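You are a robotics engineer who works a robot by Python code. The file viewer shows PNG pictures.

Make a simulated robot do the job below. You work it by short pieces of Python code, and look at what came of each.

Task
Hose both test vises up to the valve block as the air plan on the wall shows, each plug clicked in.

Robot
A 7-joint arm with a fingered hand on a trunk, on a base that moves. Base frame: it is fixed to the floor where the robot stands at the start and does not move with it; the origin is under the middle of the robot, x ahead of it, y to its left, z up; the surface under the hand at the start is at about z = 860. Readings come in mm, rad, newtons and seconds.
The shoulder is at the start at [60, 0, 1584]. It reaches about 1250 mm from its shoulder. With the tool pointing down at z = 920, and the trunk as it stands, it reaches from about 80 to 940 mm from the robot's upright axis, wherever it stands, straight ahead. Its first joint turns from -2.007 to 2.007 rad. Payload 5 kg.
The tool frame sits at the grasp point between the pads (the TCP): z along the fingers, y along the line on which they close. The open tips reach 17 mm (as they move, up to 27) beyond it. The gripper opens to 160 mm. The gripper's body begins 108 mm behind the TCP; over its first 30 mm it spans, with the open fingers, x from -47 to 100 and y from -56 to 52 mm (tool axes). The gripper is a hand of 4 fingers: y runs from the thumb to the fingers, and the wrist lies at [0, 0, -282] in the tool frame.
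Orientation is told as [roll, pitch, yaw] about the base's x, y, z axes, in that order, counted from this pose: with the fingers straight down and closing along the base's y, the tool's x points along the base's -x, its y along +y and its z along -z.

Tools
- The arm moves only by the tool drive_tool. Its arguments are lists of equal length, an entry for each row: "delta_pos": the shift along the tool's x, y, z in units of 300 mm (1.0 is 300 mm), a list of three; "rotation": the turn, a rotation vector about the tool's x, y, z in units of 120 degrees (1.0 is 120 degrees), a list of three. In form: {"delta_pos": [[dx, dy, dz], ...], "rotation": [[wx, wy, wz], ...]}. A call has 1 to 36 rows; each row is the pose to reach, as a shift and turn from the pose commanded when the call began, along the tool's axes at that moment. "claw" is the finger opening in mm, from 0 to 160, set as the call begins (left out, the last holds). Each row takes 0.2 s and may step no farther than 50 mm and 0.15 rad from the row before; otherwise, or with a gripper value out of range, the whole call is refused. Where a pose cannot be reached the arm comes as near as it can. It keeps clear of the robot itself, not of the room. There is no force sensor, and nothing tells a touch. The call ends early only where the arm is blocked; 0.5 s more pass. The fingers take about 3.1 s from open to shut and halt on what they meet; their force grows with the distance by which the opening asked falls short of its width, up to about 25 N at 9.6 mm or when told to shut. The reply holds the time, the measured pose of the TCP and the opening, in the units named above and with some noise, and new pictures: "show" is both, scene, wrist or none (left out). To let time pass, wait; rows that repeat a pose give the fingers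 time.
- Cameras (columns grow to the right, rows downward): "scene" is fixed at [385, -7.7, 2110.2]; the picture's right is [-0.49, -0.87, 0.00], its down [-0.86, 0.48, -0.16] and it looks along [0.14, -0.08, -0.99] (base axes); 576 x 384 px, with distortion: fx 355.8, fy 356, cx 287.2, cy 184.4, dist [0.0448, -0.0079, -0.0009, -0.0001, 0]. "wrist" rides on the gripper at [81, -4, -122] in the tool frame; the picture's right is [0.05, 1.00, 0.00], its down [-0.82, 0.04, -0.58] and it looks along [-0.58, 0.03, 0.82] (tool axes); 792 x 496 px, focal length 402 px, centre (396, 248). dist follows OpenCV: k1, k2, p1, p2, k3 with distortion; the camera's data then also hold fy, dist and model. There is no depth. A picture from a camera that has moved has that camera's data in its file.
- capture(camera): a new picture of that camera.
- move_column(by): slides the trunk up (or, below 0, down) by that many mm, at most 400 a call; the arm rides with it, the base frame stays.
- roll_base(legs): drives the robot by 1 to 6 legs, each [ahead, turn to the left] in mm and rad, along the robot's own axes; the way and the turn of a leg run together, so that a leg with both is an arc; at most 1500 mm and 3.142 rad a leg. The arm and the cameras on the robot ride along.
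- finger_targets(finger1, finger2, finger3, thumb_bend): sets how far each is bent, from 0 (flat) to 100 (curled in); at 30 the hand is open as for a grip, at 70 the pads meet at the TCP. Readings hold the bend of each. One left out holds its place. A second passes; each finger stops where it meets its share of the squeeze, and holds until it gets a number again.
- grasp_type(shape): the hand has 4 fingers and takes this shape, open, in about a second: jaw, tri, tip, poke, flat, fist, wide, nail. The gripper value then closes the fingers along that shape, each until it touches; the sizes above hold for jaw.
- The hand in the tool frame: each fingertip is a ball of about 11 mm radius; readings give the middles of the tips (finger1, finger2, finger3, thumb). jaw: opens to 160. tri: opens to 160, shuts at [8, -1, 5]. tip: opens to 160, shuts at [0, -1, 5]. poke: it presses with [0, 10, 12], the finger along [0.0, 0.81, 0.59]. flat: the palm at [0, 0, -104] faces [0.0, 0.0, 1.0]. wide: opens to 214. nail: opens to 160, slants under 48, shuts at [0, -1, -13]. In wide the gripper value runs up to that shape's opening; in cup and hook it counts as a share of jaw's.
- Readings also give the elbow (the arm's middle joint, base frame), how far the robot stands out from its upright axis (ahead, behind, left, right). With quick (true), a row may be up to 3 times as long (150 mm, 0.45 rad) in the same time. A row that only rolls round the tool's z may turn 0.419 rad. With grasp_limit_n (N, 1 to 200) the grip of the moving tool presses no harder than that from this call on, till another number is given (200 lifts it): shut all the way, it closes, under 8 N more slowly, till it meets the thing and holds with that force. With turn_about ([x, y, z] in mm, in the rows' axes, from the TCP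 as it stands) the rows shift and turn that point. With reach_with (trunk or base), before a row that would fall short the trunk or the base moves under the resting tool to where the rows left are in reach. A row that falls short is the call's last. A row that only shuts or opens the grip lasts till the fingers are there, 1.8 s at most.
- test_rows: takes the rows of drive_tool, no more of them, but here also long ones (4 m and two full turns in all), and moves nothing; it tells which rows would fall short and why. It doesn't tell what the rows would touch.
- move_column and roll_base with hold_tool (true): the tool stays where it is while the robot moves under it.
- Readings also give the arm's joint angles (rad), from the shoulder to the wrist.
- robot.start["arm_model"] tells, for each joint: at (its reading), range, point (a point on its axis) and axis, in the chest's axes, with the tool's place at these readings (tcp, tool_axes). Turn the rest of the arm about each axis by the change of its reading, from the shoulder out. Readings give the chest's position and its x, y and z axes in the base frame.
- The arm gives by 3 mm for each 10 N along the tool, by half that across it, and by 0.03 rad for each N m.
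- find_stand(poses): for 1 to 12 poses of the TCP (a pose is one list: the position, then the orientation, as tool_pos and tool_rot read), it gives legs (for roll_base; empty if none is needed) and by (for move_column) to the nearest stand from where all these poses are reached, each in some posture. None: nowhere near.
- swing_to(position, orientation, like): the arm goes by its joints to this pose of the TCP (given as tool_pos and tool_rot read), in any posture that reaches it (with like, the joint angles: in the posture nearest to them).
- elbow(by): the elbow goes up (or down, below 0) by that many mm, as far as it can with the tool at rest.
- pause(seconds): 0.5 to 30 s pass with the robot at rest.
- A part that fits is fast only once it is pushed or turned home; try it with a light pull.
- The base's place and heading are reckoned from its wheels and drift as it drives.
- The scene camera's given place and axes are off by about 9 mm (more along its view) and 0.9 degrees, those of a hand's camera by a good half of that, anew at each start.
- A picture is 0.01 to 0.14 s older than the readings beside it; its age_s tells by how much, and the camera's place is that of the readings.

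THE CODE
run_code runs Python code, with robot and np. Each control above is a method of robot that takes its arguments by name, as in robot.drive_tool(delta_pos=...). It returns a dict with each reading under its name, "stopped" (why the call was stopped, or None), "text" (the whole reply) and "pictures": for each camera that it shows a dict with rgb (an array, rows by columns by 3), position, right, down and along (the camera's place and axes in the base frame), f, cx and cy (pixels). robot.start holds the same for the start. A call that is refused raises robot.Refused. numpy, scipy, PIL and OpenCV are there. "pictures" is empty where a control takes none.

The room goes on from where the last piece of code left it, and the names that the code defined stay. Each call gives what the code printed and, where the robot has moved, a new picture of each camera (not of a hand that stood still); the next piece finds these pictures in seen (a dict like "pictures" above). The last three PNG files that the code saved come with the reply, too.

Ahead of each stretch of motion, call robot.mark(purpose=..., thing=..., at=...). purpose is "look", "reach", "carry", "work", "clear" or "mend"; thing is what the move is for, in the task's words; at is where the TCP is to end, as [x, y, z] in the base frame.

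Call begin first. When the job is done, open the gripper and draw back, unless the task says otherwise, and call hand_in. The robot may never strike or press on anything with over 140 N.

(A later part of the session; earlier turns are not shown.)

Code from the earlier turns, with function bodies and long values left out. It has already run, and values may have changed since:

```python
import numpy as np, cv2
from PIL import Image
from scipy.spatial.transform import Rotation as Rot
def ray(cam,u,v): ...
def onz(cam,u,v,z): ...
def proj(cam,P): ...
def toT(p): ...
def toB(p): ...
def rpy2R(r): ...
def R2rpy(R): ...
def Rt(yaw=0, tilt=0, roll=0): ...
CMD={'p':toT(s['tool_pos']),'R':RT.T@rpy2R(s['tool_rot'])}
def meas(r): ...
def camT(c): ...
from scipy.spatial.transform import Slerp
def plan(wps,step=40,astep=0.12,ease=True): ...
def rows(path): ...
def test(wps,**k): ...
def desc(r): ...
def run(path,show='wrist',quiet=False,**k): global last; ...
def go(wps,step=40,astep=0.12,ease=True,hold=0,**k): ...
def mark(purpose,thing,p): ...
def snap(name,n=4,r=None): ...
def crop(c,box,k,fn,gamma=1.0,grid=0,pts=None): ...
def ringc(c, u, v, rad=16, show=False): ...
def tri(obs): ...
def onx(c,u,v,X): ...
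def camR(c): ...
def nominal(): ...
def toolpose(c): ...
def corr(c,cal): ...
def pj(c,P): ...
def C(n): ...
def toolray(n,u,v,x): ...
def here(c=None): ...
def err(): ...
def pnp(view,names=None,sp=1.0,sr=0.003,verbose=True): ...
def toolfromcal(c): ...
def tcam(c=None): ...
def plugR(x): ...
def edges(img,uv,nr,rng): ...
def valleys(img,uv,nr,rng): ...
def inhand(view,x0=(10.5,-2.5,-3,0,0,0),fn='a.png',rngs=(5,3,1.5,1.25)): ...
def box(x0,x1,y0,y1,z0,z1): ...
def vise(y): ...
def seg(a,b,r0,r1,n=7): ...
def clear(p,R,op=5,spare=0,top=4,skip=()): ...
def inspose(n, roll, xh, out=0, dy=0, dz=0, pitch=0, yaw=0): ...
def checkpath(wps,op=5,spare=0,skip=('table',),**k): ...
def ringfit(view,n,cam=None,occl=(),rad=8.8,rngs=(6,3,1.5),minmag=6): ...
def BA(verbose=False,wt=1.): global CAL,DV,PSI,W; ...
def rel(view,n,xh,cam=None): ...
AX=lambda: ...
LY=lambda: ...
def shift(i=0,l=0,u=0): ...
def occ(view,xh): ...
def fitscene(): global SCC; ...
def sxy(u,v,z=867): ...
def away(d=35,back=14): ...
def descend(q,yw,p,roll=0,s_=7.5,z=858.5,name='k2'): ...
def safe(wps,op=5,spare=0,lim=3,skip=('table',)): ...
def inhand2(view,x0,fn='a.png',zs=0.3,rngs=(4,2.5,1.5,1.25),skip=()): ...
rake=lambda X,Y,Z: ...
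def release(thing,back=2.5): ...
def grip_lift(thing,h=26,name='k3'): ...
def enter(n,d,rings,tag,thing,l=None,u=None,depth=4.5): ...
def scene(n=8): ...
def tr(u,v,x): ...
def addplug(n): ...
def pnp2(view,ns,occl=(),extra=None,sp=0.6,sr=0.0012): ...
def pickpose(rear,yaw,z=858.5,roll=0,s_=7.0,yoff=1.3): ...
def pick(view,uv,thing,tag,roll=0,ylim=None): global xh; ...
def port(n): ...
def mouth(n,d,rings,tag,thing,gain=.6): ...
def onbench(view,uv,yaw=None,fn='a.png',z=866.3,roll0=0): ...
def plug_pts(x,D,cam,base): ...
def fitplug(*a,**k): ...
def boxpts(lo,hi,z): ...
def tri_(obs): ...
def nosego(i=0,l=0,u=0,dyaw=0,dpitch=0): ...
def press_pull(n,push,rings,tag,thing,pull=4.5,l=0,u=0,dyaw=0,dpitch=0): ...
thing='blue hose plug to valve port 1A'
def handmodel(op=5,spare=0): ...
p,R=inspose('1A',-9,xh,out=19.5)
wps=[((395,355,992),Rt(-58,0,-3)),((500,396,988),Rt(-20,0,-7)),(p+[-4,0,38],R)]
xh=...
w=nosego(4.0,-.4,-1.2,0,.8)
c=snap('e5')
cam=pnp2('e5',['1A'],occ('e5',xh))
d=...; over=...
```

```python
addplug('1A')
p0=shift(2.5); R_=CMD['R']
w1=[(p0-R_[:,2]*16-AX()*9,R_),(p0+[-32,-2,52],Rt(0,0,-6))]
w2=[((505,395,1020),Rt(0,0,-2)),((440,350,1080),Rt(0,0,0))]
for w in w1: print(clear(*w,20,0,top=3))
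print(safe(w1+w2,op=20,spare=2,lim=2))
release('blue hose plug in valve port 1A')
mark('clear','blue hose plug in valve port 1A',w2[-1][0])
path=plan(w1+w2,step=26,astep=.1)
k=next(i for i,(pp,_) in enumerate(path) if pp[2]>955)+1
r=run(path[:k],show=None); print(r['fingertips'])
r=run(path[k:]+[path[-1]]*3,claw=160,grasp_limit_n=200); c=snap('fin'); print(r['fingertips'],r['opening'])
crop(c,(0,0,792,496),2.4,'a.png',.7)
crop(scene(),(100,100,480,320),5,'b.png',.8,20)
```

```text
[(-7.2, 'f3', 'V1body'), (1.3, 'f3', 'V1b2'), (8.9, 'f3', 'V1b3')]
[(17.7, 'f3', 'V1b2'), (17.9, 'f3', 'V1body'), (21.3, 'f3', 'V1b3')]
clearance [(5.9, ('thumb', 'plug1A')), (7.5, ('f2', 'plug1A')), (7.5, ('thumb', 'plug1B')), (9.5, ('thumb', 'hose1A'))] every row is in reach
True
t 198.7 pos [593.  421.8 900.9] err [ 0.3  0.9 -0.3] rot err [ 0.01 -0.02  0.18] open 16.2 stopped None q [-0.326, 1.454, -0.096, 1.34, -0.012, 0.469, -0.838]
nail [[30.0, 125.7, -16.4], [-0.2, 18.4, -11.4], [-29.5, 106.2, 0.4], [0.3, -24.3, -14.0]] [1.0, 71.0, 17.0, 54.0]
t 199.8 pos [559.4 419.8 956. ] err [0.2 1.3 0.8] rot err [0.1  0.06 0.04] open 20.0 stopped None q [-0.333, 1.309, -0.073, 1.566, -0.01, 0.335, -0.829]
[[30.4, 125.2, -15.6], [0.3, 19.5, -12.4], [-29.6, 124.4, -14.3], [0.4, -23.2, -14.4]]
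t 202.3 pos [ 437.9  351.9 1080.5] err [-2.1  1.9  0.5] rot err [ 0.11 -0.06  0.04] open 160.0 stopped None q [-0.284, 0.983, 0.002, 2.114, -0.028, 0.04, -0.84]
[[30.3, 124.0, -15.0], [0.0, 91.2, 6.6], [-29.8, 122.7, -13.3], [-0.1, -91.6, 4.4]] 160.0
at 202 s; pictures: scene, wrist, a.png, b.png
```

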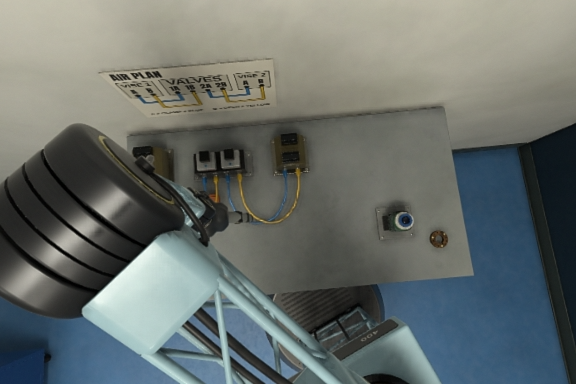

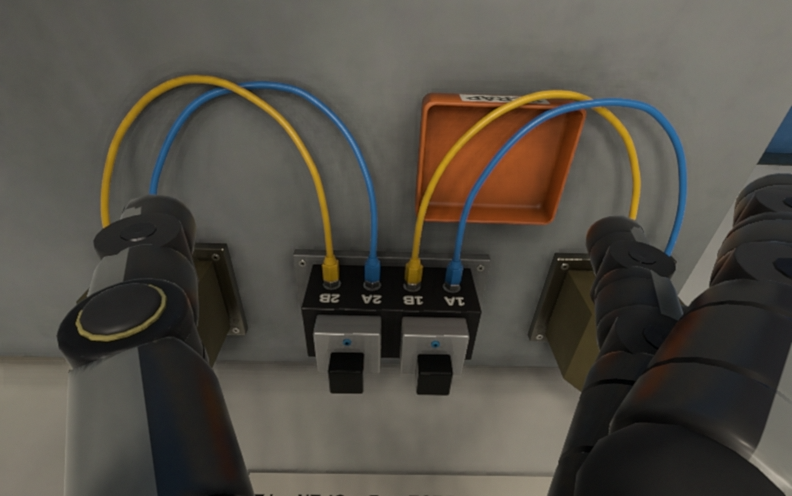

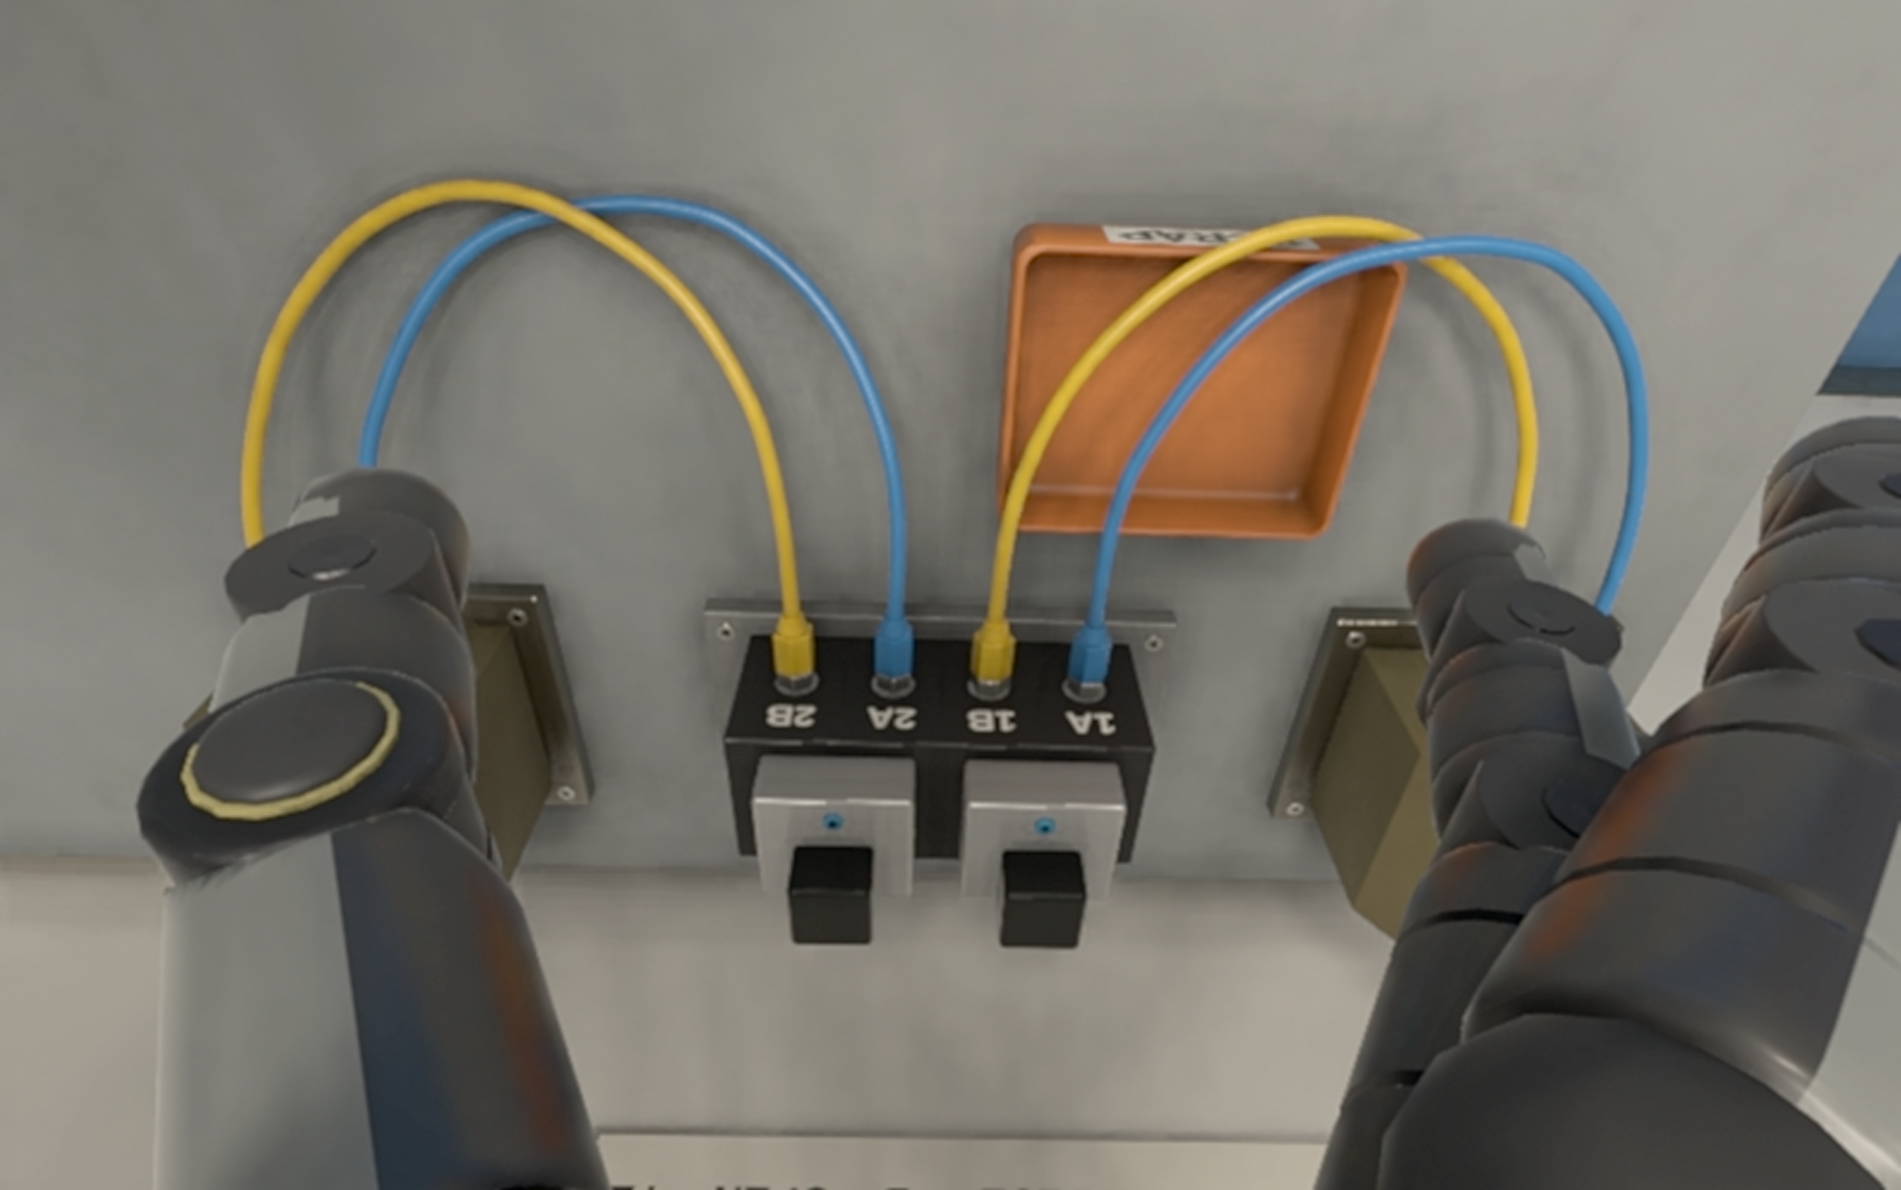

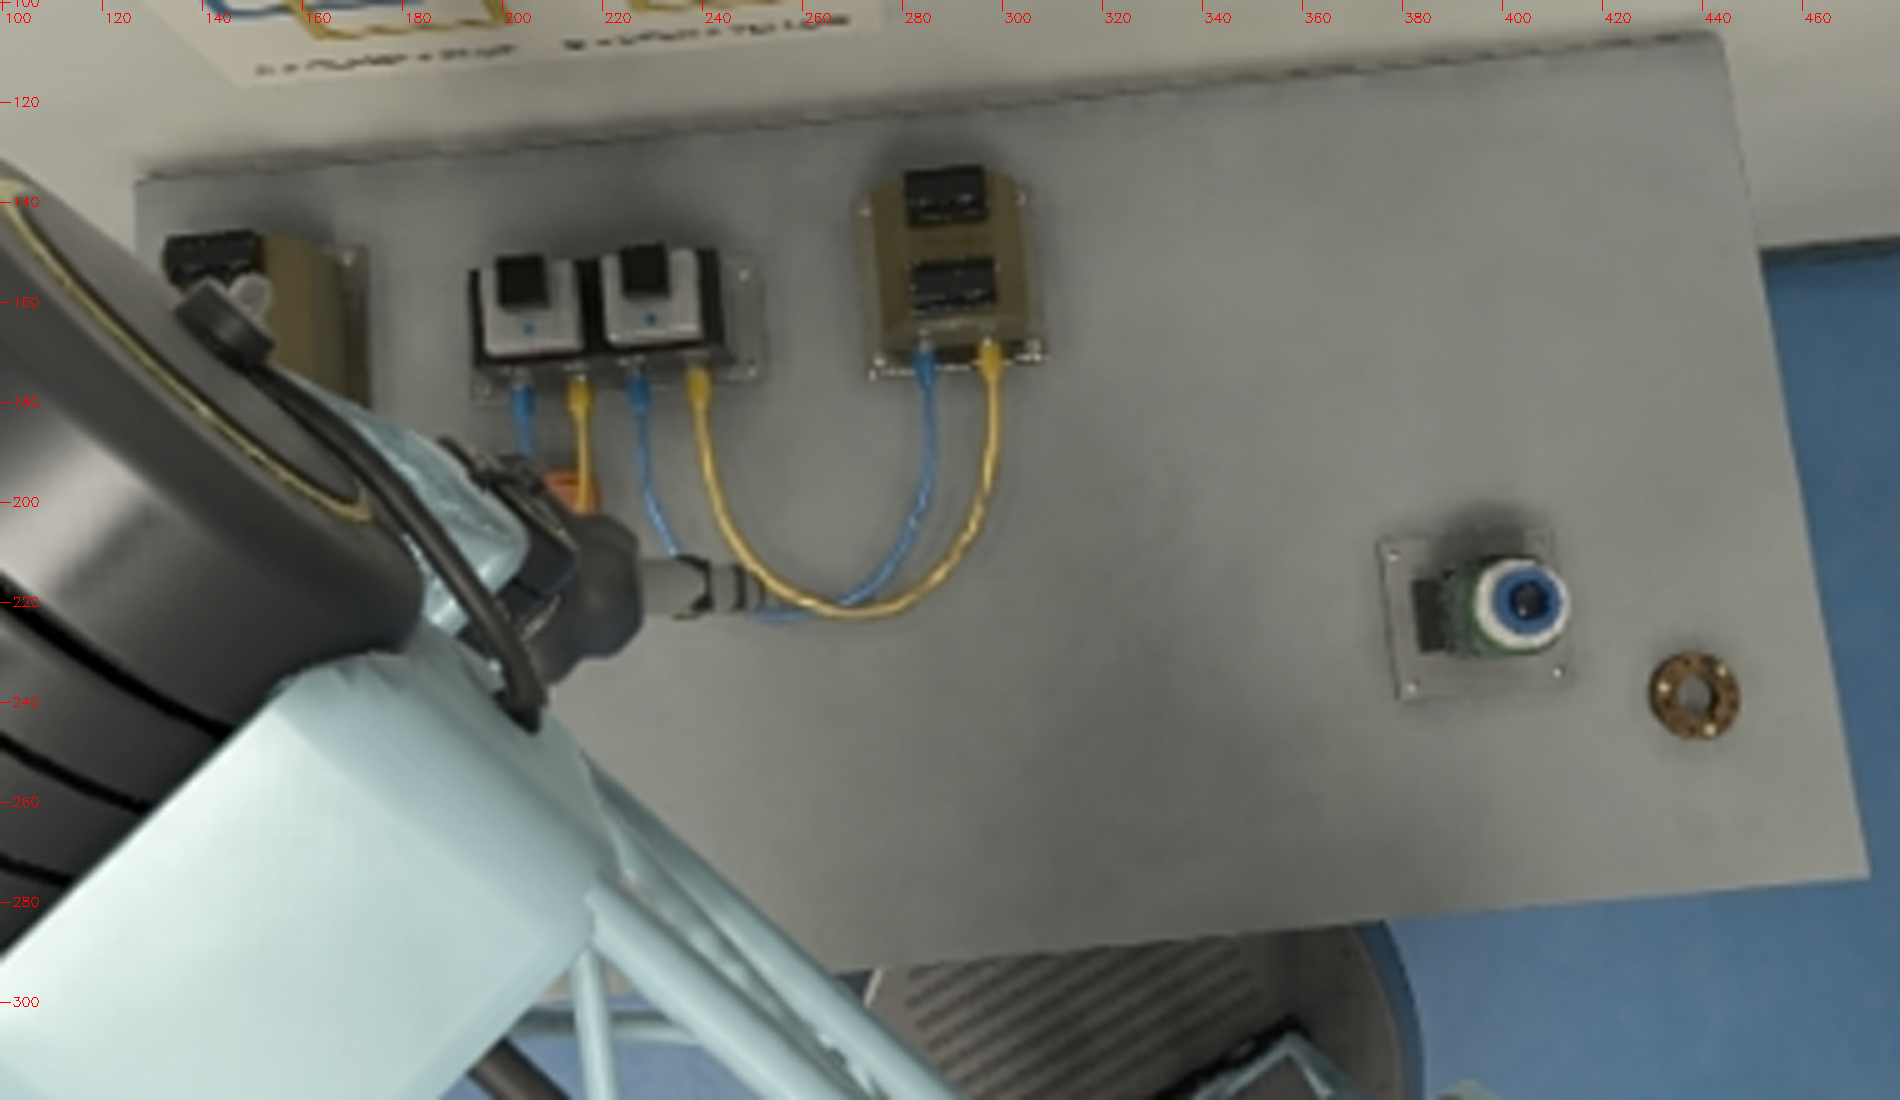

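```python
c=C('fin')
P=np.array([port(n)-AX()*s for n in ['V1A','V1B','V2A','V2B','1A','1B','2A','2B'] for s in (26.3,40,55,70)])
crop(c,(60,170,740,330),2.9,'a.png',.6,20,pts=pj(c,P))
print('tray corners now',onz(c,1000/2.4,527/2.4,889).round(1),onz(c,1330/2.4,540/2.4,889).round(1),'(earlier 545,380 and 541,505)')
s0=robot.start['pictures']['scene']; A=crop(s0,(110,110,480,310),3,'b.png',.8); B=crop(scene(),(110,110,480,310),3,'b.png',.8)
Image.fromarray(np.vstack([A,B])).save('b.png')
```

```text
tray corners now [543.5 379.1 889. ] [544.1 509.9 889. ] (earlier 545,380 and 541,505)
at 202 s; pictures: a.png, b.png
```

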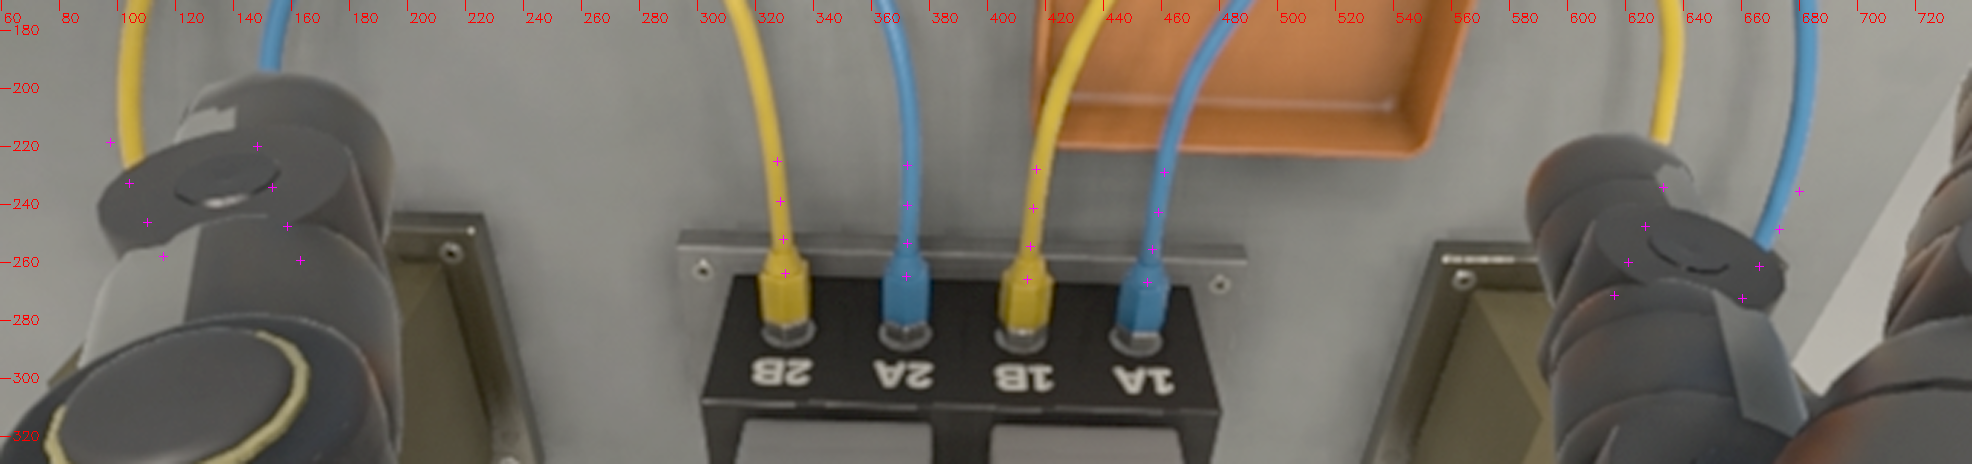

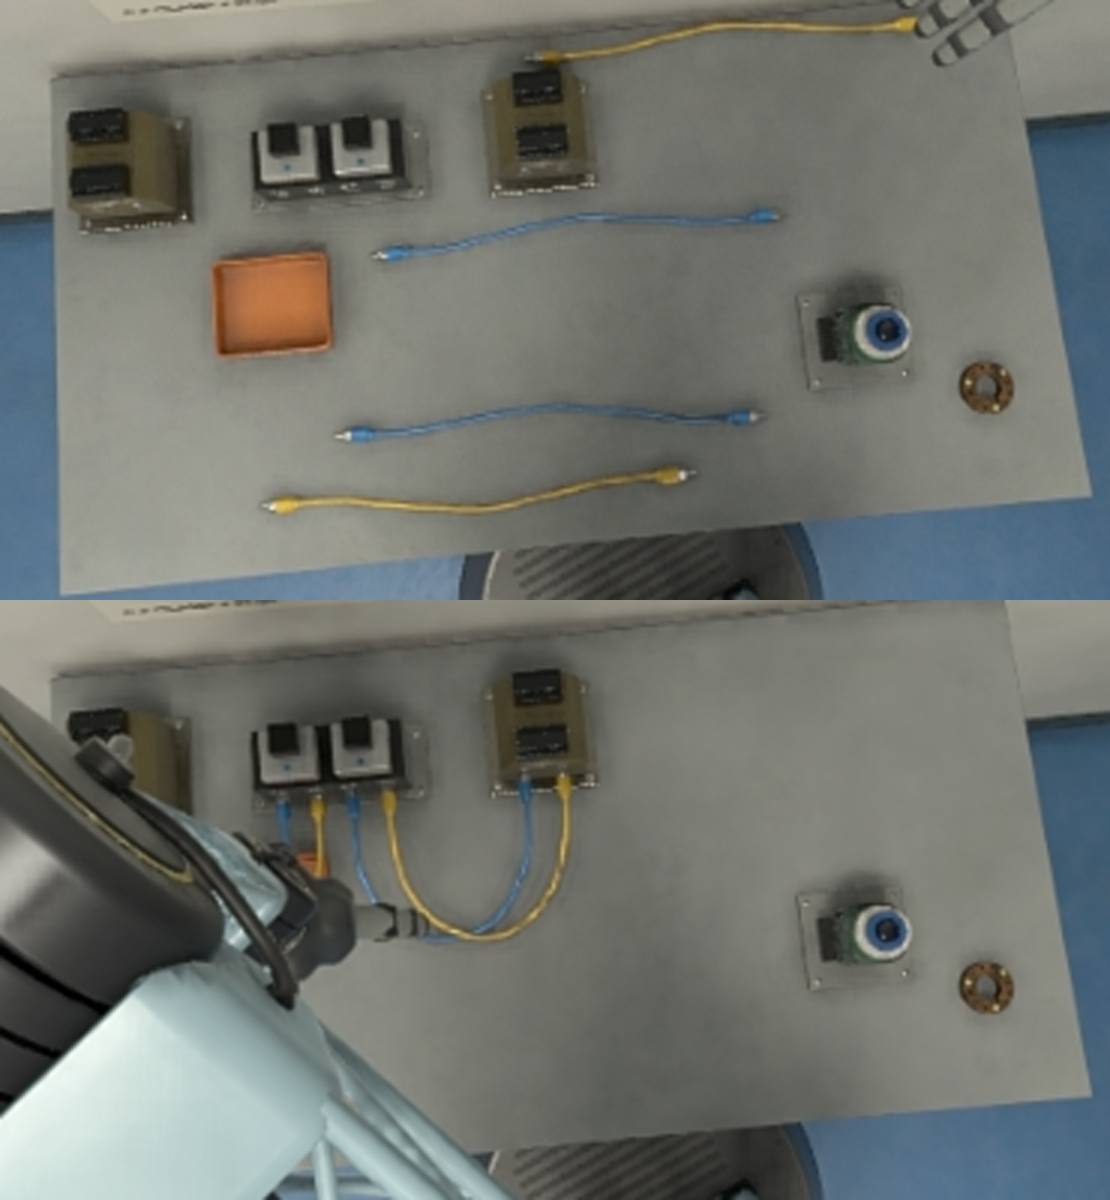

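Request:
hand_in()

```text
Handed in.
```

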